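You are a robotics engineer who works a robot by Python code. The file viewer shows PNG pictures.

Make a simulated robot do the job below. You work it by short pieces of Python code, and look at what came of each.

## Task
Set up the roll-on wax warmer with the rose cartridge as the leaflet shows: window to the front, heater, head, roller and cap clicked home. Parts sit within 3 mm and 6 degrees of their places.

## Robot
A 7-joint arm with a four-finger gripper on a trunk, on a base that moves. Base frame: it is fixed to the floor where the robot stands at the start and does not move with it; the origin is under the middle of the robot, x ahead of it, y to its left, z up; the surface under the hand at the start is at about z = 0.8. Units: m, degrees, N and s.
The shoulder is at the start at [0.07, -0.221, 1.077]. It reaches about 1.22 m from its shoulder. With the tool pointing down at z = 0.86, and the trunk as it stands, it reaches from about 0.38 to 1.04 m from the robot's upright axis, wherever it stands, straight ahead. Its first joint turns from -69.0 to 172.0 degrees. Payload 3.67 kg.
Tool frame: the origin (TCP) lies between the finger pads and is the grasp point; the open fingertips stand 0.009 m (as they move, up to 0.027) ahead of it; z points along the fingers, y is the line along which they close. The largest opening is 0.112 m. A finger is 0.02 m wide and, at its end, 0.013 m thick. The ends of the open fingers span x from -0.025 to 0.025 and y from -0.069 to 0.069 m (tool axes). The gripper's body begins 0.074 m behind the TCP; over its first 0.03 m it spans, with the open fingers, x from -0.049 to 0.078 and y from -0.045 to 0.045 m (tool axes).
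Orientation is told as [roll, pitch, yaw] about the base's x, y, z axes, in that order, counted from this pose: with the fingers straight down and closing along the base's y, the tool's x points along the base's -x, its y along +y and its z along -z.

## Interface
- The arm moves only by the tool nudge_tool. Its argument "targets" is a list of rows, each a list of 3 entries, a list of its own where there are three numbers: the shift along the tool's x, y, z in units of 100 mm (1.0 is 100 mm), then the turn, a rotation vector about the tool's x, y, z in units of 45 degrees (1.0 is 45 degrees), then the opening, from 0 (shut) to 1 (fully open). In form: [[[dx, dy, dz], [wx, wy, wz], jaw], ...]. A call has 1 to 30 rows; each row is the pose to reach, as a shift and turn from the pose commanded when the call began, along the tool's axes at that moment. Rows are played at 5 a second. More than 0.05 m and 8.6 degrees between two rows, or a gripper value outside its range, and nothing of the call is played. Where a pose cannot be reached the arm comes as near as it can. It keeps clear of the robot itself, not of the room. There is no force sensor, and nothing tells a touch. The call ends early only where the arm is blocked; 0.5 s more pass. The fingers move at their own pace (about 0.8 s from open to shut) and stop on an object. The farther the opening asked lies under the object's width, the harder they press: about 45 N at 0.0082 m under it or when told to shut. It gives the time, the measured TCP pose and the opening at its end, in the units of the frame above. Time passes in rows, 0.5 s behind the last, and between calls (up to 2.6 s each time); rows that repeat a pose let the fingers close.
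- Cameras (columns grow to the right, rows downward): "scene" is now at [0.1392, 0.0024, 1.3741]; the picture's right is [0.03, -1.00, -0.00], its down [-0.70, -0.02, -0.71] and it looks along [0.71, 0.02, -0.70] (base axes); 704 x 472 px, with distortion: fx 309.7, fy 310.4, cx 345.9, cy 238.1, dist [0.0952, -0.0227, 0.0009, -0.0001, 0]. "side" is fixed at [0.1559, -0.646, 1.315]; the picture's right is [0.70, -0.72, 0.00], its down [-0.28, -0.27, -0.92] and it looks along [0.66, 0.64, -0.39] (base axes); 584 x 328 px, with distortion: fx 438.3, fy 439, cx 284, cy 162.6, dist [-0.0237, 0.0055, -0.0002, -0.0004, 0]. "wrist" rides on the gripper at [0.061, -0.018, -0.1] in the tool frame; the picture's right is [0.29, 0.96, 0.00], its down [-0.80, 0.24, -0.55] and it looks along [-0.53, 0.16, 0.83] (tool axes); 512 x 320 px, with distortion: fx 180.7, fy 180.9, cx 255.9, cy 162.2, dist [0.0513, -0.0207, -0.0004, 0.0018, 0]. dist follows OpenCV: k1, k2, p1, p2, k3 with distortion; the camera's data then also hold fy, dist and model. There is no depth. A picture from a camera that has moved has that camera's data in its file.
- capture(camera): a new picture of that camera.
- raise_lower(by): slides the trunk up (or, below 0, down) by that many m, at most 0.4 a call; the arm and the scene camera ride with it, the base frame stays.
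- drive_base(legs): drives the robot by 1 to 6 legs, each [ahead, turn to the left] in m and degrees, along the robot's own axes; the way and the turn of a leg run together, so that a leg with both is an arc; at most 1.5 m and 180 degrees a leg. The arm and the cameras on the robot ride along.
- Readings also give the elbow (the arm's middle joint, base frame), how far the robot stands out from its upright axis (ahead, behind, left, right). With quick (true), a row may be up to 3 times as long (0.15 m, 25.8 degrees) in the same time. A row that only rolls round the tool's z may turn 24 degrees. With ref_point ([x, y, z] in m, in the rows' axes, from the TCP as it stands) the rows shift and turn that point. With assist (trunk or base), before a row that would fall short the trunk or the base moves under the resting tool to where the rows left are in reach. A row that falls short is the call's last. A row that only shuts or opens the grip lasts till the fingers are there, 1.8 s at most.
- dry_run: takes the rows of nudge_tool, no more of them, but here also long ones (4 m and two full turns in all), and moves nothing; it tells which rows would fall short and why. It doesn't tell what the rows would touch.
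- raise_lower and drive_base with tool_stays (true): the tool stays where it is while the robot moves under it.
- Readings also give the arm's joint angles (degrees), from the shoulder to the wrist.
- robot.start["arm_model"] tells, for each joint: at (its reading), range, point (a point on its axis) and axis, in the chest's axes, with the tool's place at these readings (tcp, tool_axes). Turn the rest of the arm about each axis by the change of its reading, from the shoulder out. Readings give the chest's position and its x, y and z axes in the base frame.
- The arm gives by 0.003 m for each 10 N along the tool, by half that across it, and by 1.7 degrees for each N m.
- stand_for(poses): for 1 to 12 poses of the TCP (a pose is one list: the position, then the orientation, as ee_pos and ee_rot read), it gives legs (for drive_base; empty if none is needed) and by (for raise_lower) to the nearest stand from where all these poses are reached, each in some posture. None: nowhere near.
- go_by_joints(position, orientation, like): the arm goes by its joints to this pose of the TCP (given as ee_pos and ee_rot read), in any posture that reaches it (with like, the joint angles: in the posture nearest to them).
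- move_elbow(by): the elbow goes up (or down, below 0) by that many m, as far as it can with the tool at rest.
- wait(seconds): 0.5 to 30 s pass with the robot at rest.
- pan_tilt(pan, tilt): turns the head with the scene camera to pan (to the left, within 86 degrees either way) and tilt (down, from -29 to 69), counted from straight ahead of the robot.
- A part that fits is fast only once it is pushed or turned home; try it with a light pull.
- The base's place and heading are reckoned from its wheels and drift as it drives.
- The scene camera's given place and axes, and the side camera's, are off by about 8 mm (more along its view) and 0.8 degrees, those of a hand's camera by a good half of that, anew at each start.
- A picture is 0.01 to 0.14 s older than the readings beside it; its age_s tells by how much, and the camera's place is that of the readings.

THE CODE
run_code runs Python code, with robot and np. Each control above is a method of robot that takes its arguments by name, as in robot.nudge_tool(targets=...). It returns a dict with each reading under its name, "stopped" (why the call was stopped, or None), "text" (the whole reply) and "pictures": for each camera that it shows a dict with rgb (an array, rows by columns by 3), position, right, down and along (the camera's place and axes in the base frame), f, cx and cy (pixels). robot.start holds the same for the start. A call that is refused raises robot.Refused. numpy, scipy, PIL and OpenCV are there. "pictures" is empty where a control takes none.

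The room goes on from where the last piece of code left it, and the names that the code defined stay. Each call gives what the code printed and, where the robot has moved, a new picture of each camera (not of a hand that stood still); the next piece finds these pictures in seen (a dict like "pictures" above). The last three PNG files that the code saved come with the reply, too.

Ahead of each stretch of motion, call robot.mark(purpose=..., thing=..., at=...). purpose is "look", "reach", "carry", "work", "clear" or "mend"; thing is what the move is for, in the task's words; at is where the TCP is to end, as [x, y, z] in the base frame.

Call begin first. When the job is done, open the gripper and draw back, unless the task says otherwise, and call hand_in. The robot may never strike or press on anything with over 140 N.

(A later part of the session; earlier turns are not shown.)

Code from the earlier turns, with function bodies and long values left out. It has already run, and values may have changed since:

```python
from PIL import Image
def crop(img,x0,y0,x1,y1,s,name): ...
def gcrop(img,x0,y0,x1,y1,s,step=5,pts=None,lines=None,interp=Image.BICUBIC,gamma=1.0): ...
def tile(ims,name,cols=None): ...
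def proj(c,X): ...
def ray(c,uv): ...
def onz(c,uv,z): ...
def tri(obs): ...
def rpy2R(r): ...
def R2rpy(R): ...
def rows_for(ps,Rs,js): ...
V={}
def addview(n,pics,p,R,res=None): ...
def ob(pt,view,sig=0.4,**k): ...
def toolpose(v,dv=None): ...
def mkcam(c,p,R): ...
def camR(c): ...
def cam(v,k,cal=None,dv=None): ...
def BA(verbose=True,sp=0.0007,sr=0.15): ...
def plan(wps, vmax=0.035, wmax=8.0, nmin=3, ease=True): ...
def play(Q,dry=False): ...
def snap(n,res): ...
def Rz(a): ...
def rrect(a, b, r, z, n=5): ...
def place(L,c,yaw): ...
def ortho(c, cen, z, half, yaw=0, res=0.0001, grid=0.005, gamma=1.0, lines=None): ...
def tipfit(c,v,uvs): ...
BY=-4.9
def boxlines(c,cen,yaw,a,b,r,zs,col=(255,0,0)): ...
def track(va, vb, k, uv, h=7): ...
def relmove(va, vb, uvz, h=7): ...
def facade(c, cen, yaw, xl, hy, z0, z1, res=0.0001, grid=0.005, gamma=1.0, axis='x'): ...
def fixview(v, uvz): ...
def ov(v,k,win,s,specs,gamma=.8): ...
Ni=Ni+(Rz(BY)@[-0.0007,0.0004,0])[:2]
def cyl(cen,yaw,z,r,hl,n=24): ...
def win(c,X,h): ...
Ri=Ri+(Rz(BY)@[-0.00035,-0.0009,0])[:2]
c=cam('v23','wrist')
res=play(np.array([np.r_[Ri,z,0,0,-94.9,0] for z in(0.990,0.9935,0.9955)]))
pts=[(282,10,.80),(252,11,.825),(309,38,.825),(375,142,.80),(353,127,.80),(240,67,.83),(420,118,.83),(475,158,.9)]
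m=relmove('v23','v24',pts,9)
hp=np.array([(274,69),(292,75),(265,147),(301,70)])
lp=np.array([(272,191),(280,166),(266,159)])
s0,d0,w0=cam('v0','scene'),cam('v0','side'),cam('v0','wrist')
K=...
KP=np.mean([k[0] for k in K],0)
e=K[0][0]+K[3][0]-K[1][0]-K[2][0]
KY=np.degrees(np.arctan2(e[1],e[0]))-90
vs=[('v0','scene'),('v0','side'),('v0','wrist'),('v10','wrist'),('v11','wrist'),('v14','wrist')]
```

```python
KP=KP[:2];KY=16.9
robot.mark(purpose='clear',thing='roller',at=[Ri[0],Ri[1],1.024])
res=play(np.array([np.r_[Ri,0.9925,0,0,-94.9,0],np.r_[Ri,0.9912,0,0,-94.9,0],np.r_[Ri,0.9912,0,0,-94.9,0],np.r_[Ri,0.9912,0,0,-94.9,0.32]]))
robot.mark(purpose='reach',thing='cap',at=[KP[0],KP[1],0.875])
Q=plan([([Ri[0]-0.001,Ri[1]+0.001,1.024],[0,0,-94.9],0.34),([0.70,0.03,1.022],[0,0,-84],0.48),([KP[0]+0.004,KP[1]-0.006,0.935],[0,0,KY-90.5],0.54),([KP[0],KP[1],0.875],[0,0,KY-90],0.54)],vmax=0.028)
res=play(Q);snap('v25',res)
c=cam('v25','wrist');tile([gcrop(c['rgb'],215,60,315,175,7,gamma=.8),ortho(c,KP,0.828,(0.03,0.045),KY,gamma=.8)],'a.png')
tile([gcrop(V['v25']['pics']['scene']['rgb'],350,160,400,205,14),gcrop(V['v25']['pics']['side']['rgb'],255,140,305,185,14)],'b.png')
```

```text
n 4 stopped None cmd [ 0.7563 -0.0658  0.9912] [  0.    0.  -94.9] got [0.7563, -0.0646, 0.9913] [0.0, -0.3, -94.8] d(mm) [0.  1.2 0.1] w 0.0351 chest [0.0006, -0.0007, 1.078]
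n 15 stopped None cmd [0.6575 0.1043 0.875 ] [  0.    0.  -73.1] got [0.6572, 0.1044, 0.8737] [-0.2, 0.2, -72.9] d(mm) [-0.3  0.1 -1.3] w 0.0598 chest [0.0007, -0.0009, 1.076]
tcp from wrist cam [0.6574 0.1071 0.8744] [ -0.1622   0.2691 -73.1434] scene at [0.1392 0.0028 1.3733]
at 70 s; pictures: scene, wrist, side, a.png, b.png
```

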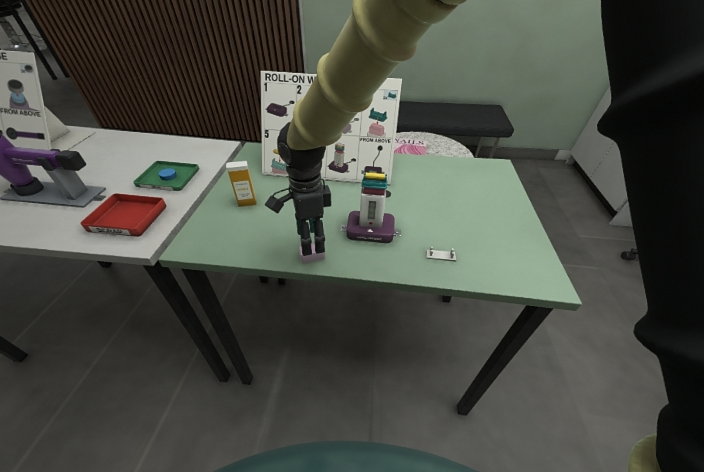

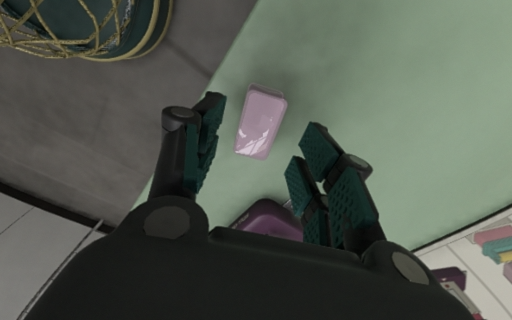

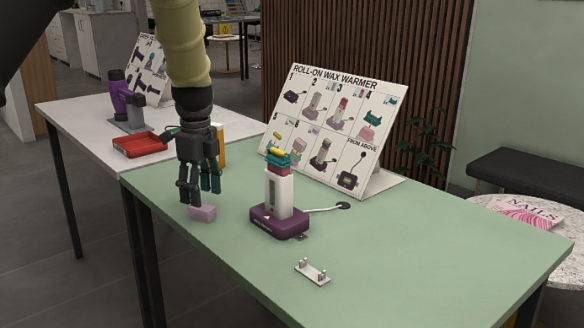

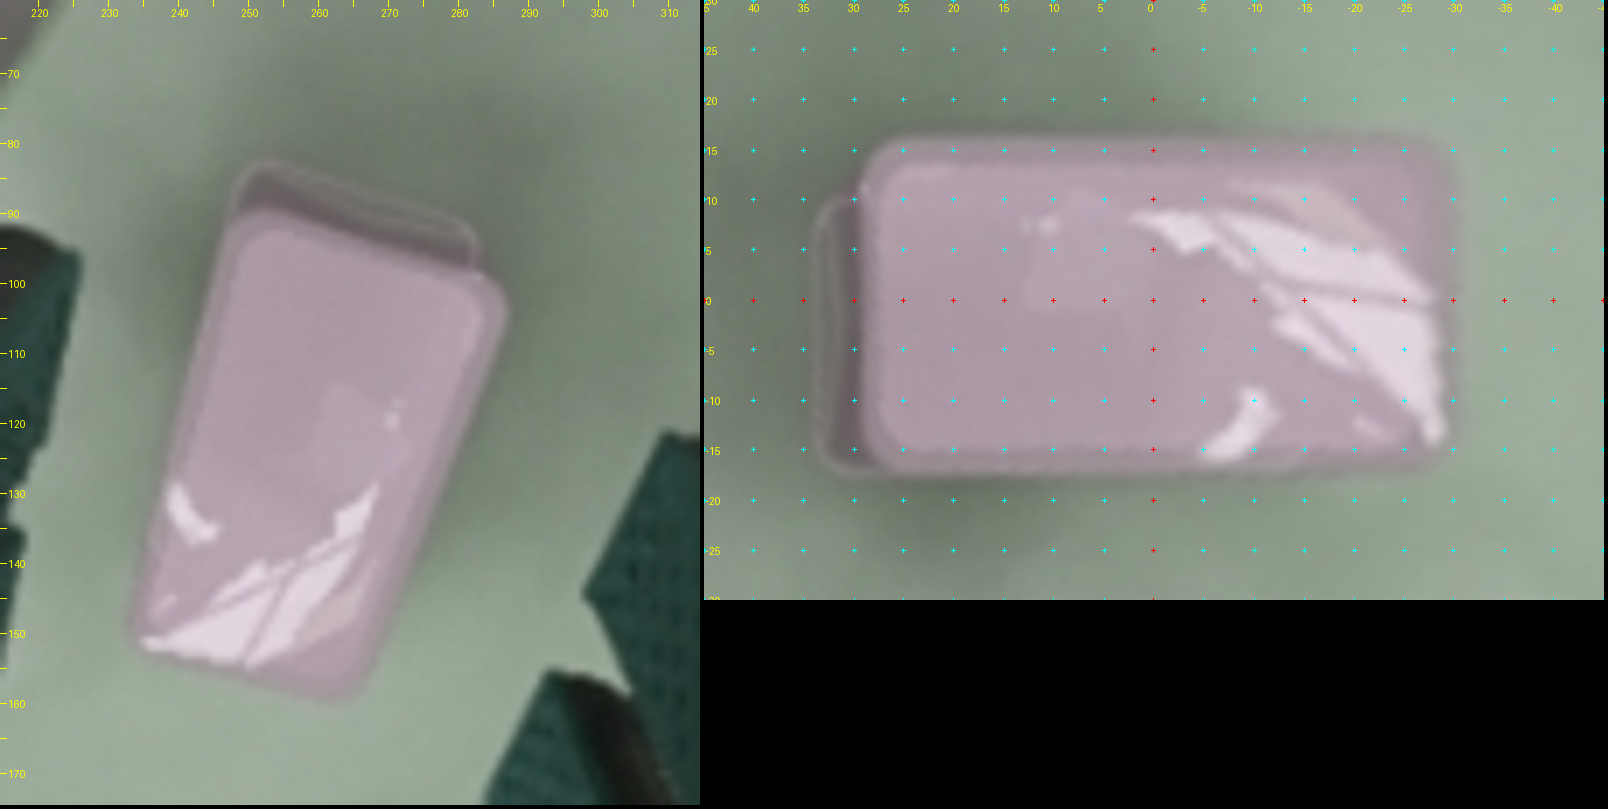

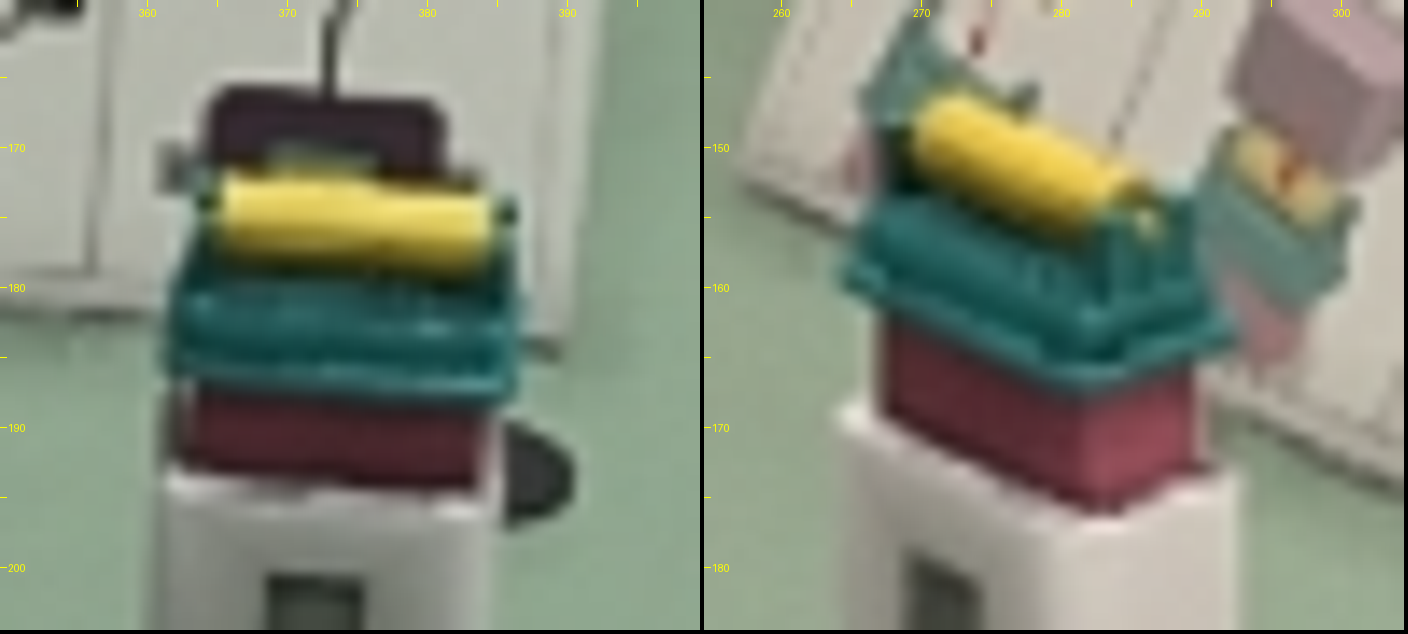

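```python
Kg=KP+(Rz(KY)@[-0.0003,-0.0006,0])[:2];yw=KY+0.2-90
robot.mark(purpose='reach',thing='cap',at=[Kg[0],Kg[1],0.834])
Q=plan([([Kg[0],Kg[1],0.834],[0,0,yw],0.44)],vmax=0.016)
Q=np.vstack([Q,Q[-1],np.r_[Q[-1,:6],0.0],np.r_[Q[-1,:6],0.0]])
res=play(Q);snap('v26',res)
c=cam('v26','wrist');tile([gcrop(c['rgb'],210,70,330,210,6,gamma=.7),ortho(c,Kg,0.828,(0.03,0.045),yw+90,gamma=.7)],'a.png')
Hc=Ni+(Rz(BY)@[-0.0003,-0.0006,0])[:2]
sp=[(Hc,BY,.017,.030,.006,[0.9497],(255,255,0)),(Hc,BY,.0135,.027,.004,[0.9623],(255,0,0))]
tile([ov(v,'scene',(355,166,393,198),20,sp) for v in('v19','v25')]+[ov(v,'side',(258,142,298,180),19,sp) for v in('v19','v25')],'b.png',2)
```

```text
n 7 stopped None cmd [0.6574 0.1036 0.834 ] [  0.    0.  -72.9] got [0.6572, 0.1047, 0.8338] [0.1, -0.2, -73.0] d(mm) [-0.2  1.1 -0.2] w 0.0344 chest [-0.0001, 0.0002, 1.0777]
tcp from wrist cam [0.6575 0.1061 0.8337] [  0.0189  -0.0805 -73.1004] scene at [0.1393 0.0026 1.3749]
at 72 s; pictures: scene, wrist, side, a.png, b.png
```

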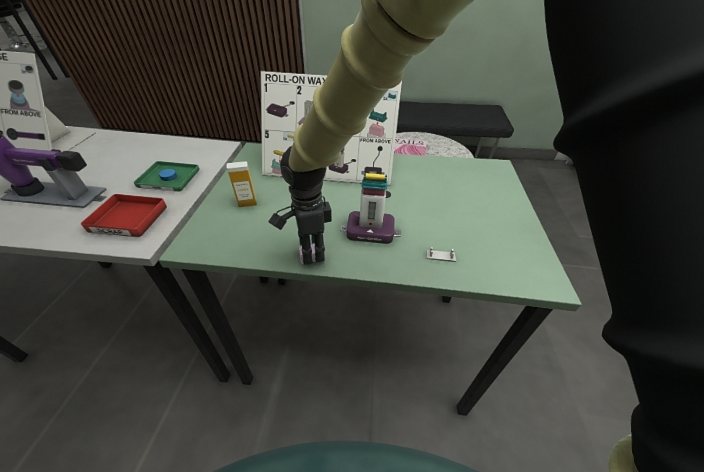

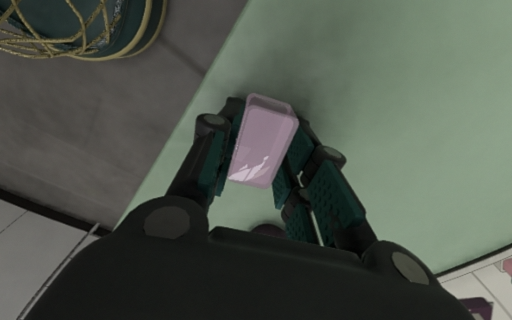

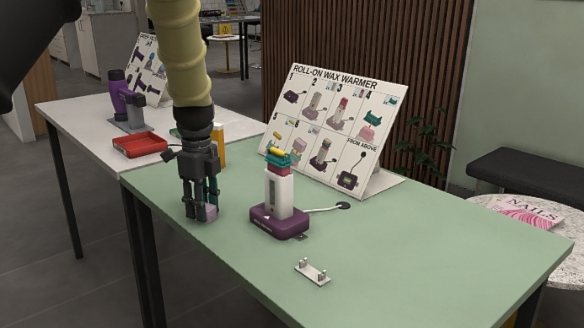

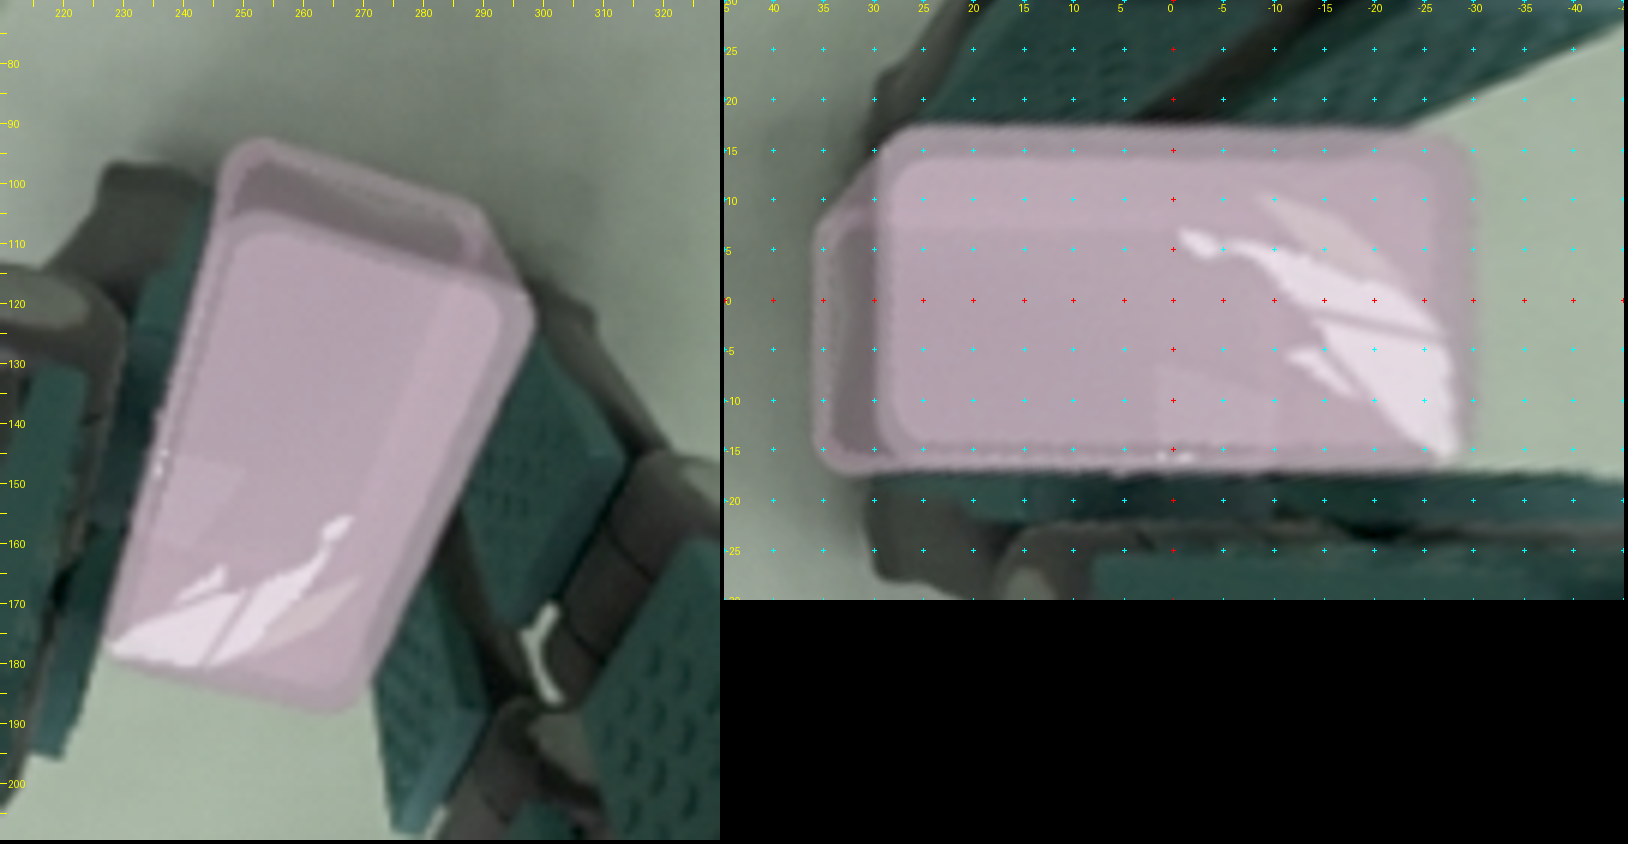

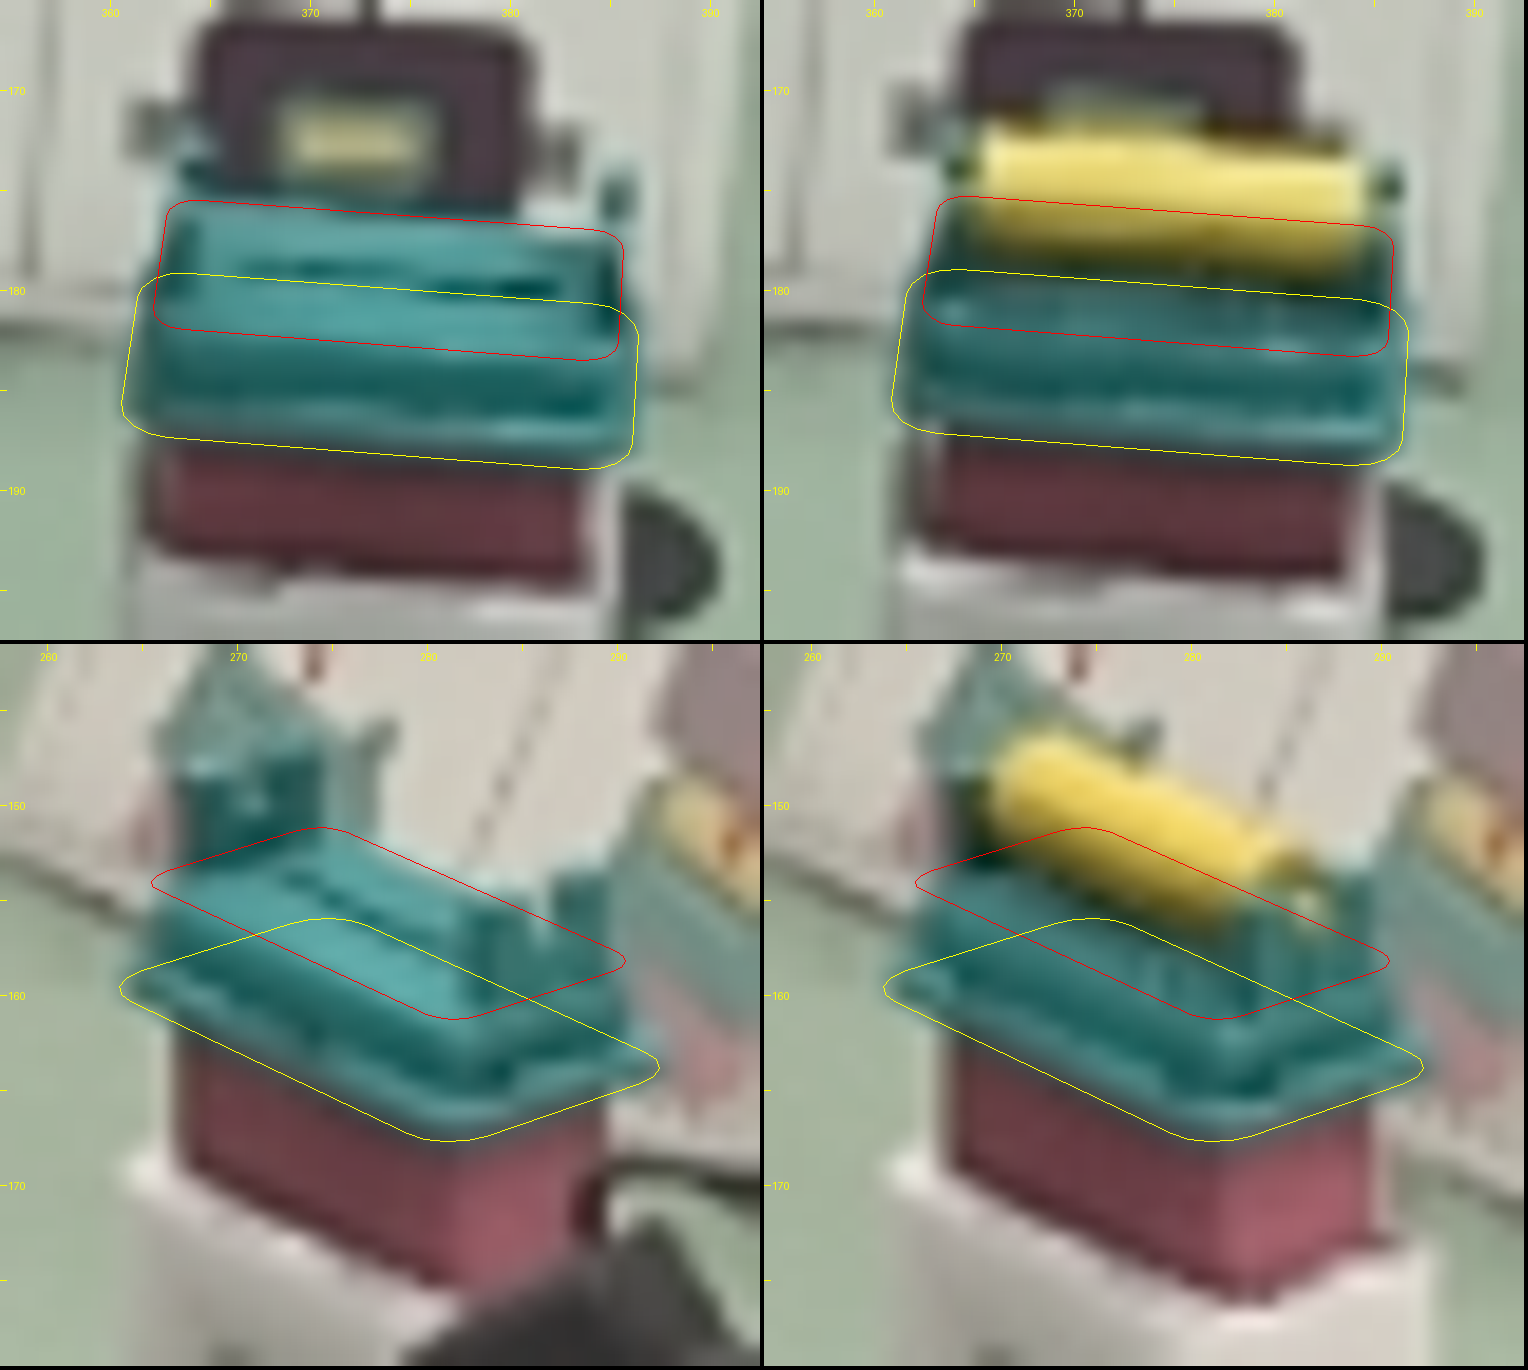

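```python
robot.mark(purpose='carry',thing='cap',at=[Hc[0],Hc[1],1.019])
Q=plan([([Kg[0]+0.001,Kg[1]-0.002,0.875],[0,0,yw-1],0),([0.695,0.055,1.0],[0,0,-85],0),([Hc[0]-0.012,Hc[1]+0.016,1.04],[0,0,-94],0),([Hc[0],Hc[1],1.019],[0,0,-94.9],0)],vmax=0.026)
res=play(Q);snap('v27',res)
c=cam('v27','wrist');tile([gcrop(c['rgb'],215,55,315,150,8,gamma=.7),ortho(c,Hc,0.9527,(0.03,0.045),BY,gamma=.7)],'a.png')
sp=[(Hc,BY,.017,.030,.006,[0.9497],(255,255,0)),(Hc,BY,.017,.030,.005,[0.9834],(255,0,0))]
tile([ov('v27','scene',(353,150,397,198),16,sp),ov('v27','side',(256,128,302,180),16,sp)],'b.png',2)
sp2=[(Hc,BY,.017,.030,.006,[0.9527],(255,255,0)),(Hc,BY,.017,.030,.005,[0.9834],(255,0,0)),(Ni,BY,.01875,.0297,.006,[0.9275,0.8295],(0,255,255))]
tile([ov('v27','wrist',(232,60,298,120),16,sp2,.7)],'c.png')
```

```text
n 14 stopped None cmd [ 0.7584 -0.0412  1.019 ] [  0.    0.  -94.9] got [0.7584, -0.0404, 1.0194] [0.2, -0.2, -95.1] d(mm) [-0.   0.8  0.4] w 0.0344 chest [-0.0004, 0.001, 1.0776]
tcp from wrist cam [ 0.7579 -0.0391  1.0195] [  0.1506  -0.1063 -95.0697] scene at [0.1391 0.0027 1.3743]
at 75 s; pictures: scene, wrist, side, a.png, b.png, c.png
```

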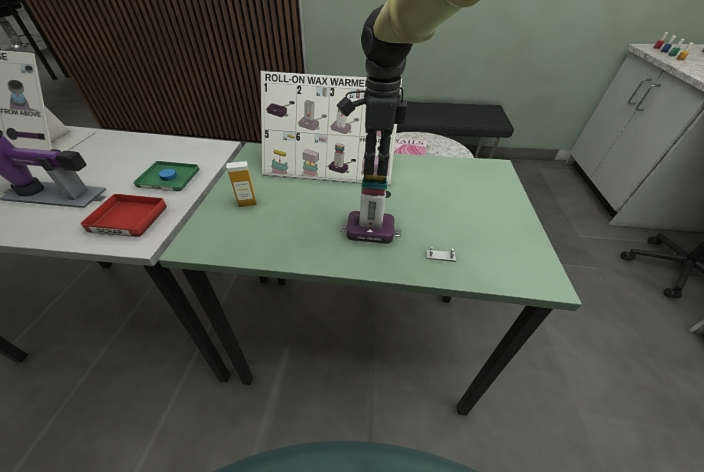

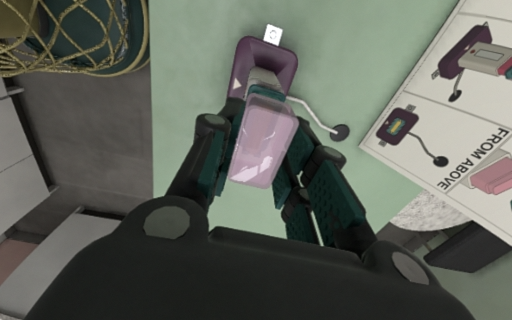

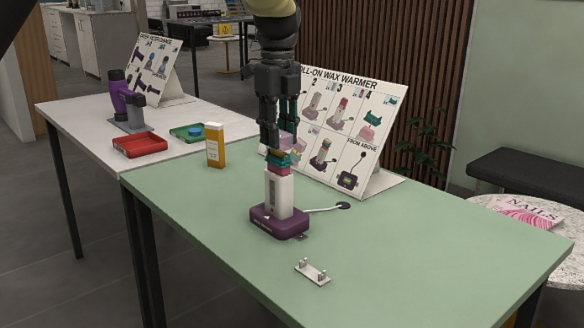

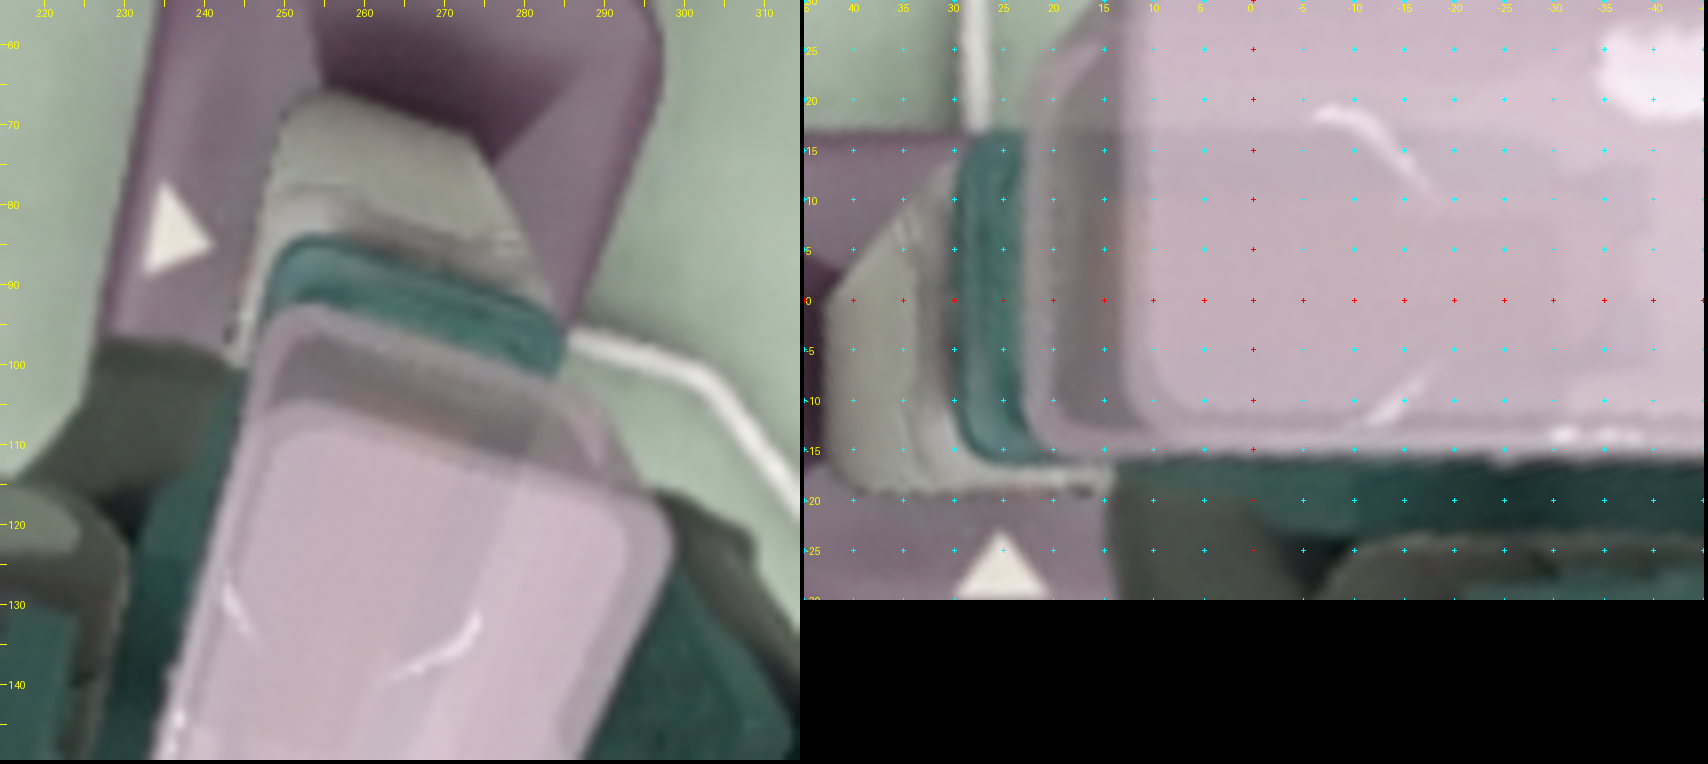

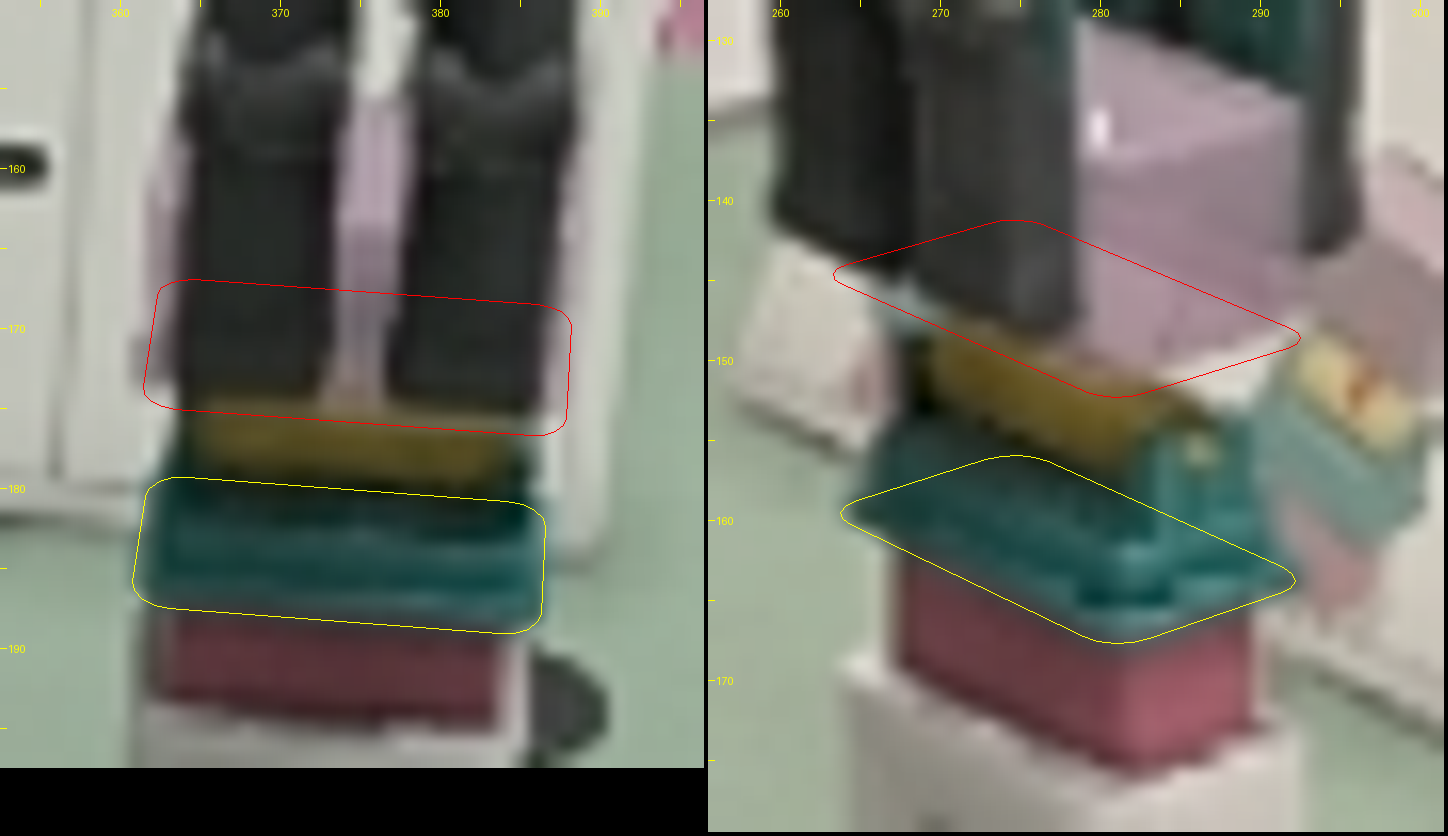

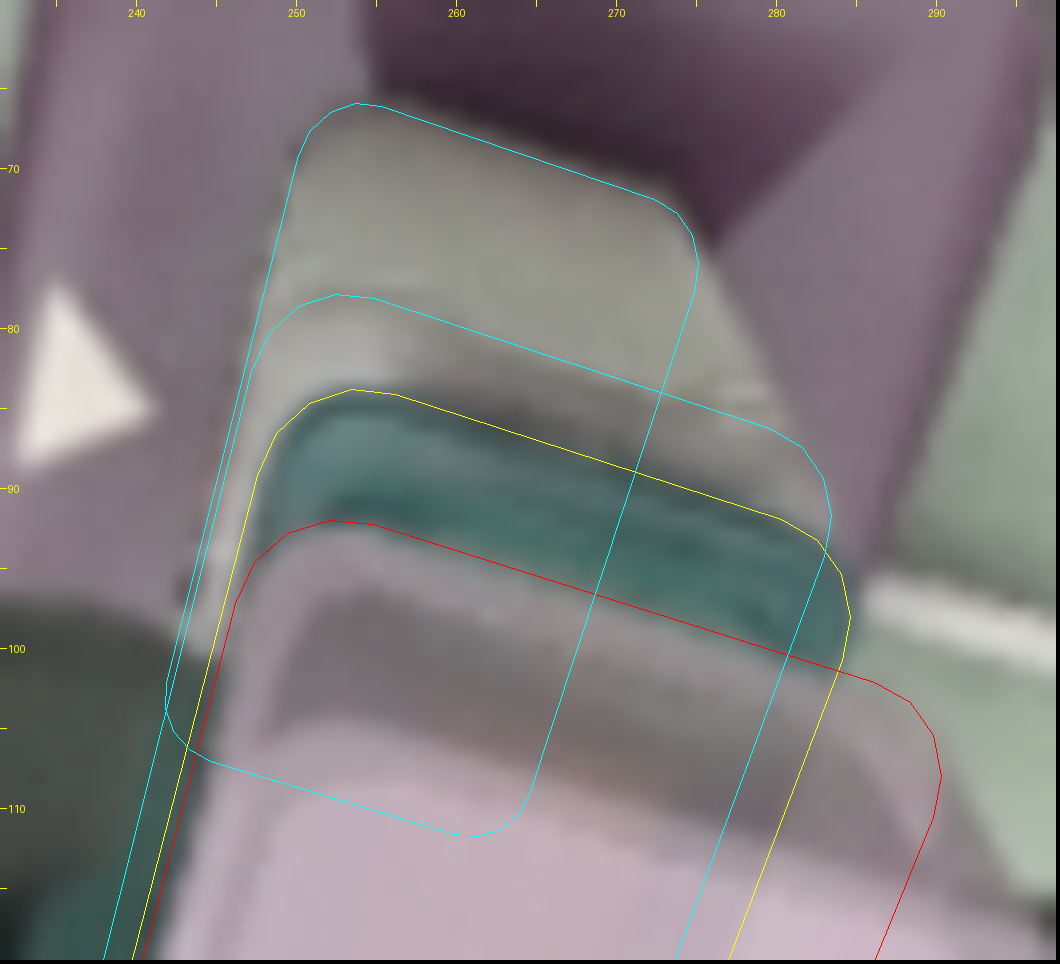

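```python
Ki=Hc+(Rz(BY)@[0.00025,0.0001,0])[:2]
robot.mark(purpose='carry',thing='cap',at=[Ki[0],Ki[1],0.9945])
res=play(np.array([np.r_[Ki,z,0,0,-94.9,0] for z in(1.016,1.012,1.008,1.004,1.000,0.997,0.9945)]))
if abs(res['ee_pos'][2]-0.9945)<0.0022 and res['width']>0.03:
    robot.mark(purpose='work',thing='cap',at=[Ki[0],Ki[1],0.988])
    res=play(np.array([np.r_[Ki,z,0,0,-94.9,0] for z in(0.991,0.987,0.983,0.980,0.978)]))
snap('v28',res)
V['v28']['p']=np.r_[Ki,res['ee_pos'][2]]
c=cam('v28','wrist');tile([gcrop(c['rgb'],210,55,330,210,5,gamma=.7),ortho(c,Ki,res['ee_pos'][2]-0.006,(0.03,0.045),BY,gamma=.7)],'a.png')
tile([gcrop(V['v28']['pics']['scene']['rgb'],350,150,400,205,14,gamma=.8),gcrop(V['v28']['pics']['side']['rgb'],255,125,305,185,13,gamma=.8)],'b.png')
```

```text
n 7 stopped None cmd [ 0.7587 -0.0411  0.9945] [  0.    0.  -94.9] got [0.7596, -0.0404, 0.9942] [0.1, -0.2, -95.1] d(mm) [ 0.9  0.7 -0.3] w 0.0344 chest [-0.0002, 0.0009, 1.0772]
n 5 stopped None cmd [ 0.7587 -0.0411  0.978 ] [  0.    0.  -94.9] got [0.7581, -0.0411, 0.9885] [0.3, 0.0, -95.0] d(mm) [-0.6 -0.  10.5] w 0.0344 chest [-0.0004, 0.0001, 1.0766]
tcp from wrist cam [ 0.7582 -0.0387  0.9868] [  0.4413  -0.1645 -95.0918] scene at [0.1375 0.0024 1.3745]
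at 78 s; pictures: scene, wrist, side, a.png, b.png
```

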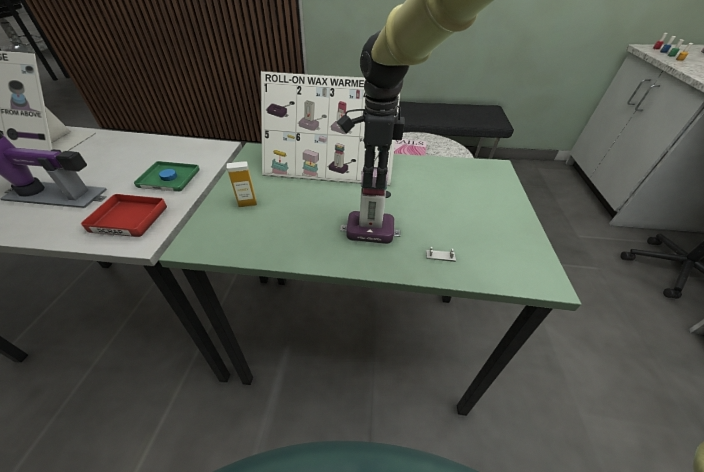

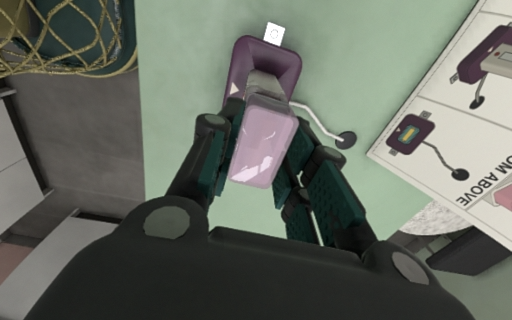

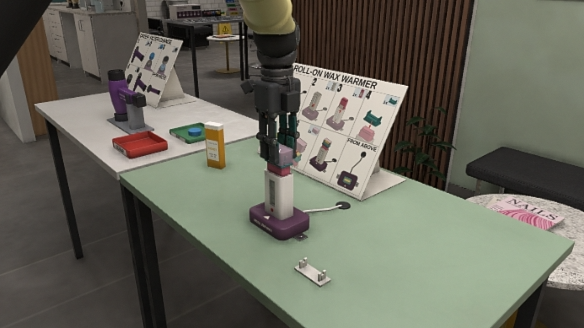

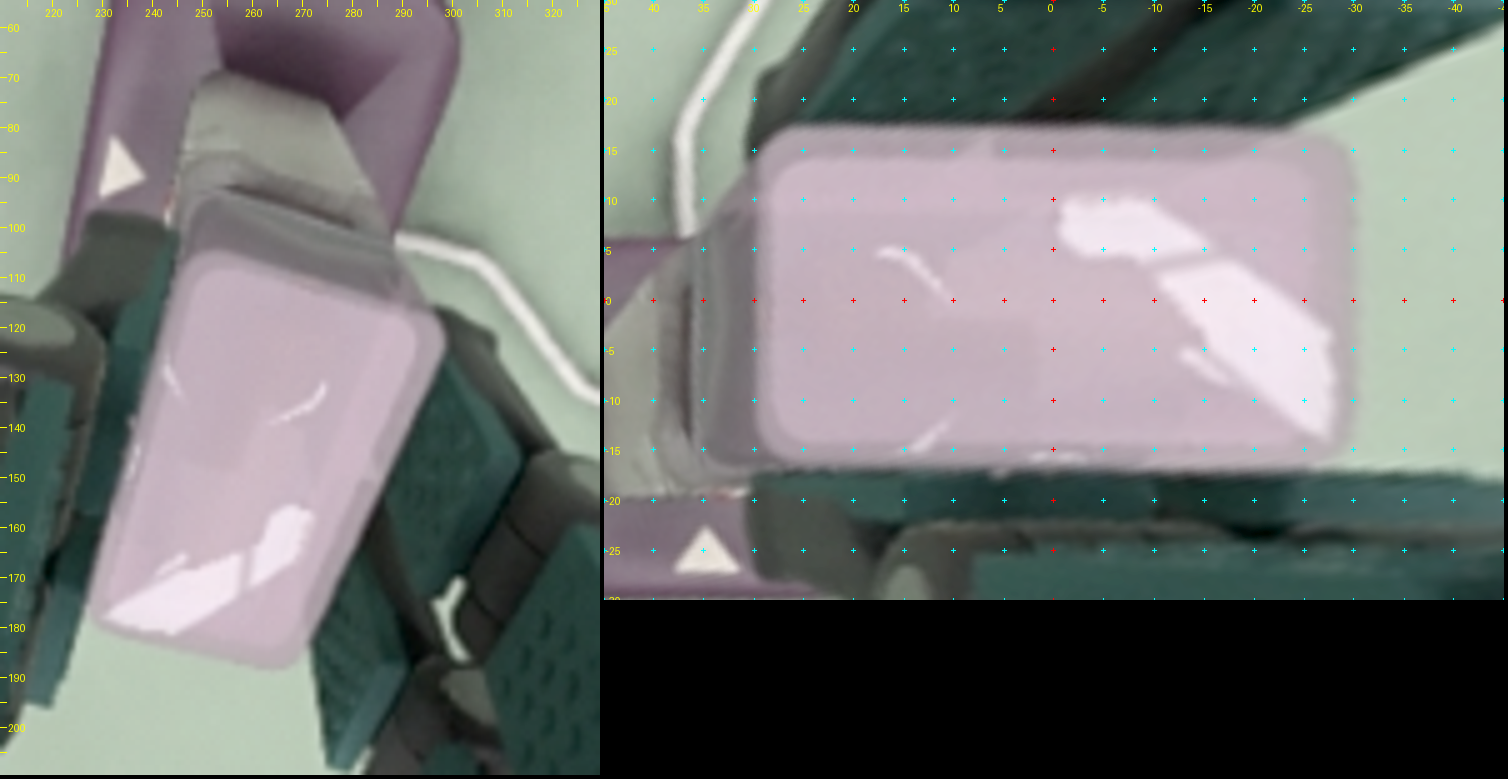

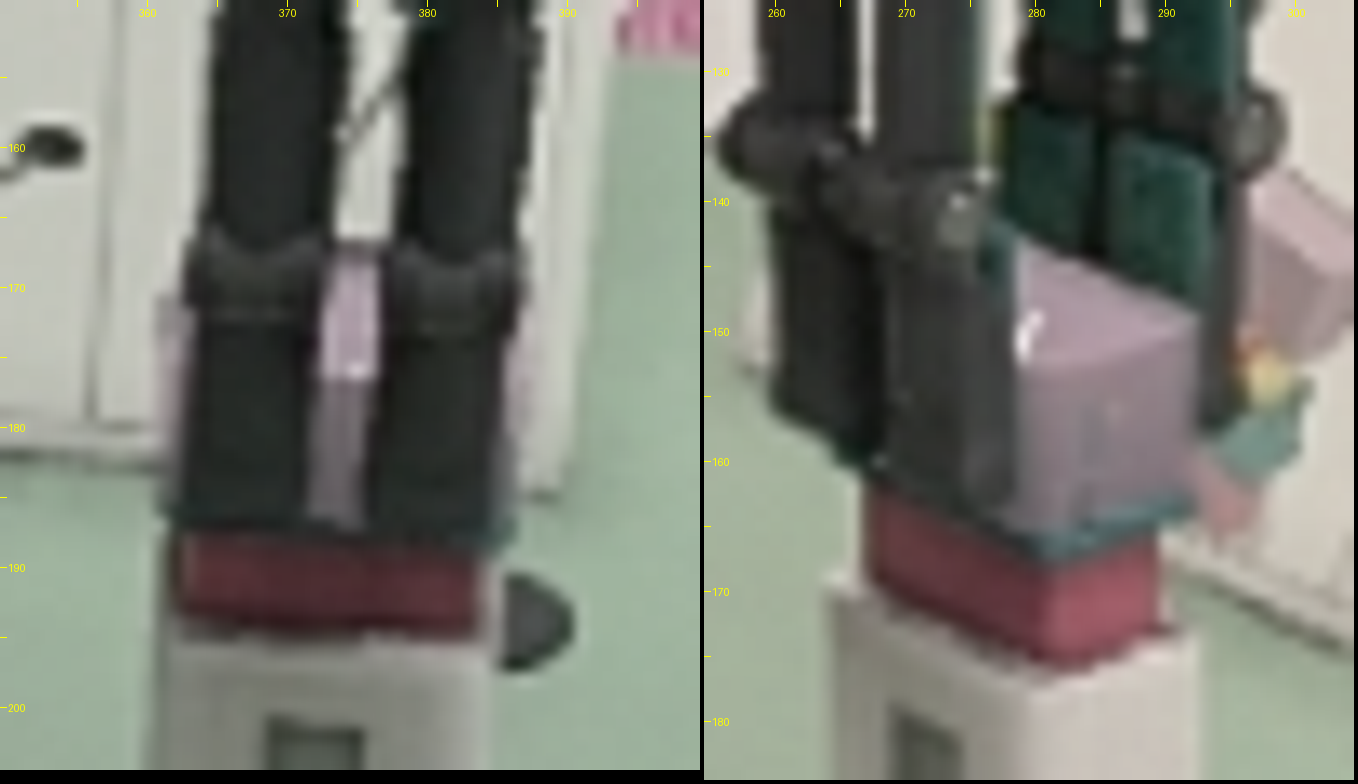

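```python
robot.mark(purpose='work',thing='cap',at=[Ki[0],Ki[1],0.9918])
res=play(np.array([np.r_[Ki,z,0,0,-94.9,0] for z in(0.984,0.989,0.9918)]))
snap('v29',res)
pts=[(274,34,.80),(246,36,.825),(301,60,.825),(366,153,.80),(346,140,.80),(234,89,.83),(410,134,.83),(460,174,.9)]
print(relmove('v28','v29',pts,9))
lp=np.array([(371,208),(371,213)]);print('scene: window',track('v28','v29','scene',lp,3)-lp, track('v28','v29','scene',[(369.5,230.5)],3)-[369.5,230.5])
lp=np.array([(272,191),(282,167),(288,164)]);print('side: window, head',track('v28','v29','side',lp,3)-lp)
tile([gcrop(V[v]['pics']['side']['rgb'],258,140,302,210,10,gamma=.8) for v in('v28','v29')]+[gcrop(V[v]['pics']['scene']['rgb'],352,165,392,228,11,gamma=.8) for v in('v28','v29')],'b.png')
```

```text
n 3 stopped None cmd [ 0.7587 -0.0411  0.9918] [  0.    0.  -94.9] got [0.7594, -0.0412, 0.9906] [0.4, -0.4, -95.0] d(mm) [ 0.7 -0.1 -1.2] w 0.0344 chest [0.0008, -0.0003, 1.0772]
tcp from wrist cam [ 0.7591 -0.0382  0.9904] [  0.145   -0.2537 -95.0281] scene at [0.1392 0.0025 1.3739]
(array([0.15, 0.61, 2.84]), array([-0.08,  0.09,  0.06]), array([-0. ,  0. ,  0.1, -0. , -0. , -0.1, -0.1, -0. , -0. ,  0.1, -0. ,  0.1,  0. , -0. ,  0. , -0. ]))
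scene: window [[ 0.3457 -1.3763]
 [ 0.2076 -1.2218]] [[ 0.1098 -0.1056]]
side: window, head [[ 0.0363 -1.0266]
 [-0.3944 -1.2463]
 [-0.2137 -1.2659]]
at 79 s; pictures: scene, wrist, side, b.png
```

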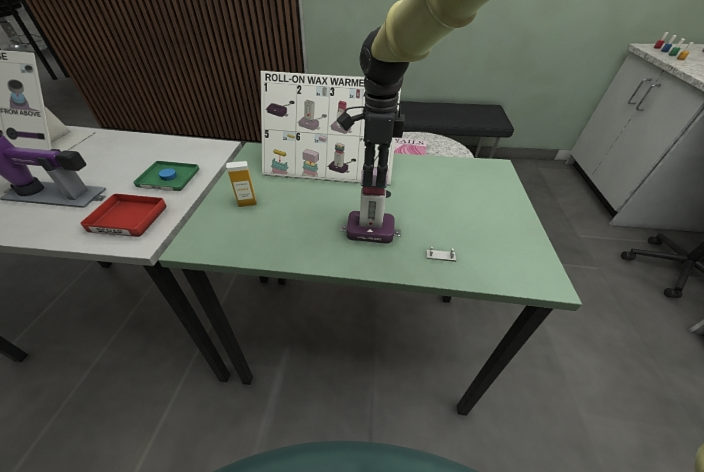

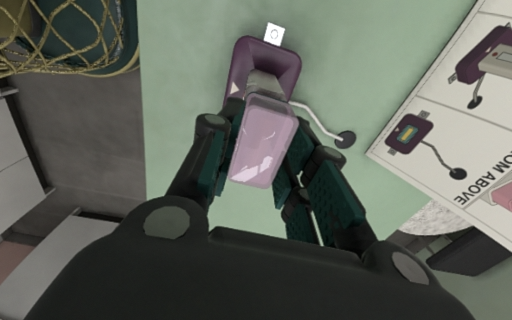

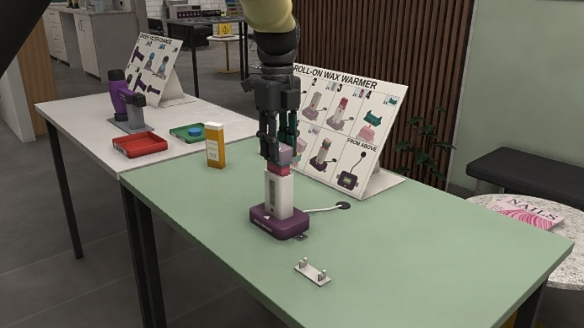

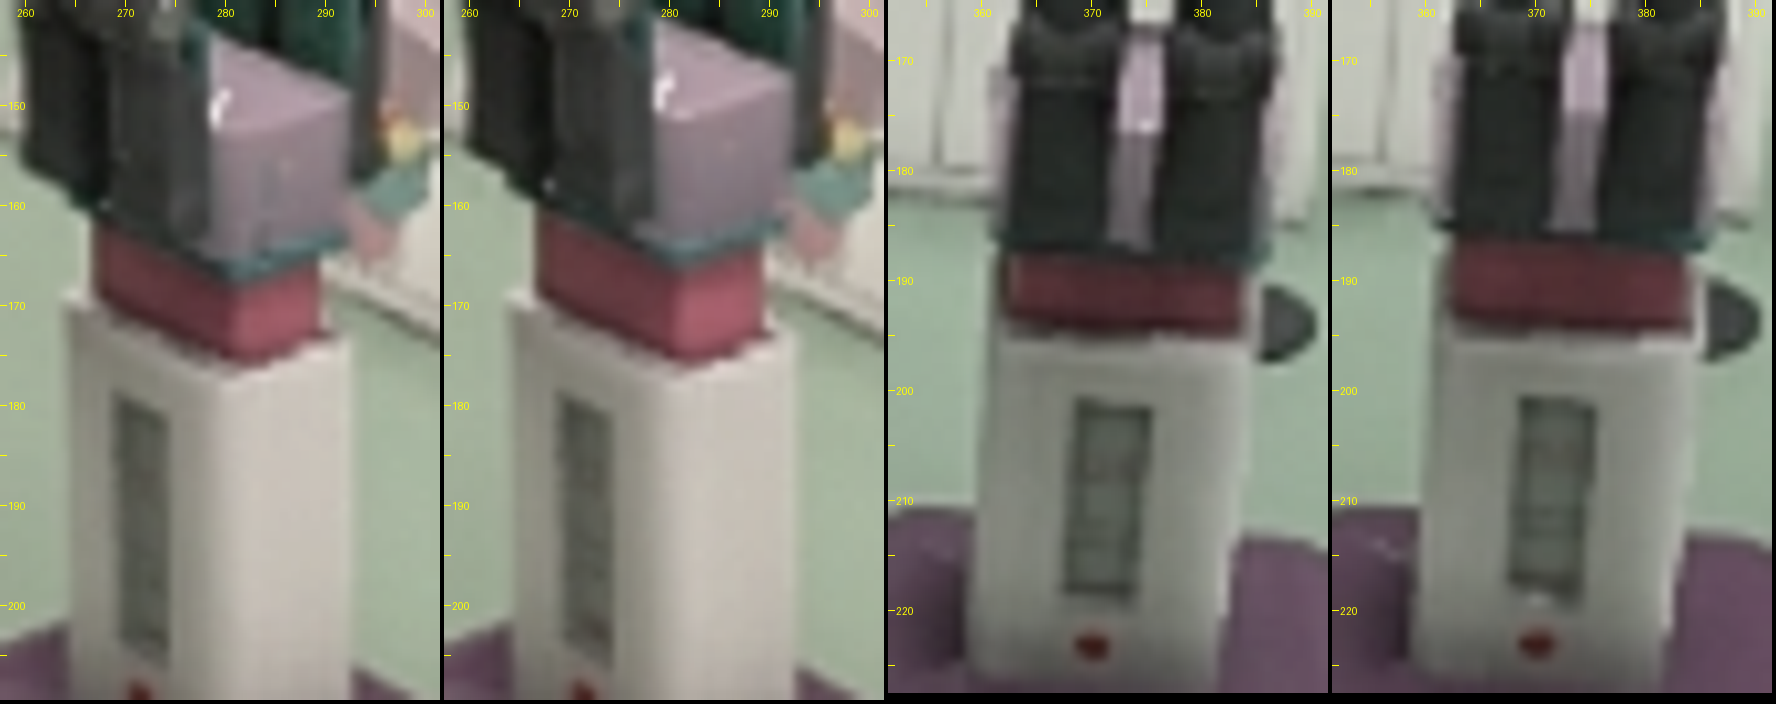

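```python
robot.mark(purpose='clear',thing='cap',at=[0.70,-0.13,1.11])
res=play(np.array([np.r_[Ki,0.9888,0,0,-94.9,0],np.r_[Ki,0.9872,0,0,-94.9,0],np.r_[Ki,0.9872,0,0,-94.9,0],np.r_[Ki,0.9872,0,0,-94.9,0.55]]))
Q=plan([([Ki[0],Ki[1],1.035],[0,0,-94.9],0.7),([0.74,-0.07,1.085],[0,0,-94.9],0.9),([0.70,-0.13,1.11],[0,0,-94.9],1.0)],vmax=0.028)
res=play(Q);snap('v30',res)
sp=[(Hc,BY,.017,.030,.006,[0.9497],(255,255,0)),(Hc,BY,.017,.030,.005,[0.9823],(255,0,0))]
tile([ov('v30','scene',(338,158,408,248),10,sp,1.0),ov('v30','side',(243,135,318,245),8,sp,1.0)],'a.png')
tile([Image.fromarray(V['v0']['pics']['scene']['rgb'][60:320,140:600]).resize((1150,650)),Image.fromarray(V['v30']['pics']['scene']['rgb'][60:320,140:600]).resize((1150,650))],'b.png',1)
lp=np.array([(272,191),(282,167),(288,164)]);print('vs pressed: window, head',track('v28','v30','side',lp,3)-lp)
lp=np.array([(213,150),(320,283),(360,197),(267,217)]);print('honey, stand, leaflet, base vs start',track('v0','v30','side',lp,5)-lp)
```

```text
n 4 stopped None cmd [ 0.7587 -0.0411  0.9872] [  0.    0.  -94.9] got [0.7575, -0.0424, 0.9873] [0.2, 0.0, -94.9] d(mm) [-1.2 -1.3  0.1] w 0.0611 chest [0.0008, -0.0003, 1.0773]
n 9 stopped None cmd [ 0.7  -0.13  1.11] [  0.    0.  -94.9] got [0.6991, -0.13, 1.1115] [0.2, 0.1, -94.8] d(mm) [-0.9  0.   1.5] w 0.1101 chest [0.0002, -0.0013, 1.0782]
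tcp from wrist cam [ 0.6998 -0.1274  1.1093] [  0.2438   0.2225 -94.8989] scene at [0.1394 0.0021 1.3748]
vs pressed: window, head [[ 0.0177 -0.1151]
 [-0.4358  0.1554]
 [-0.0035 -0.067 ]]
honey, stand, leaflet, base vs start [[-0.0862 -0.0466]
 [ 0.1546 -0.114 ]
 [-0.0326  0.0094]
 [-0.158   0.069 ]]
at 82 s; pictures: scene, wrist, side, a.png, b.png
```

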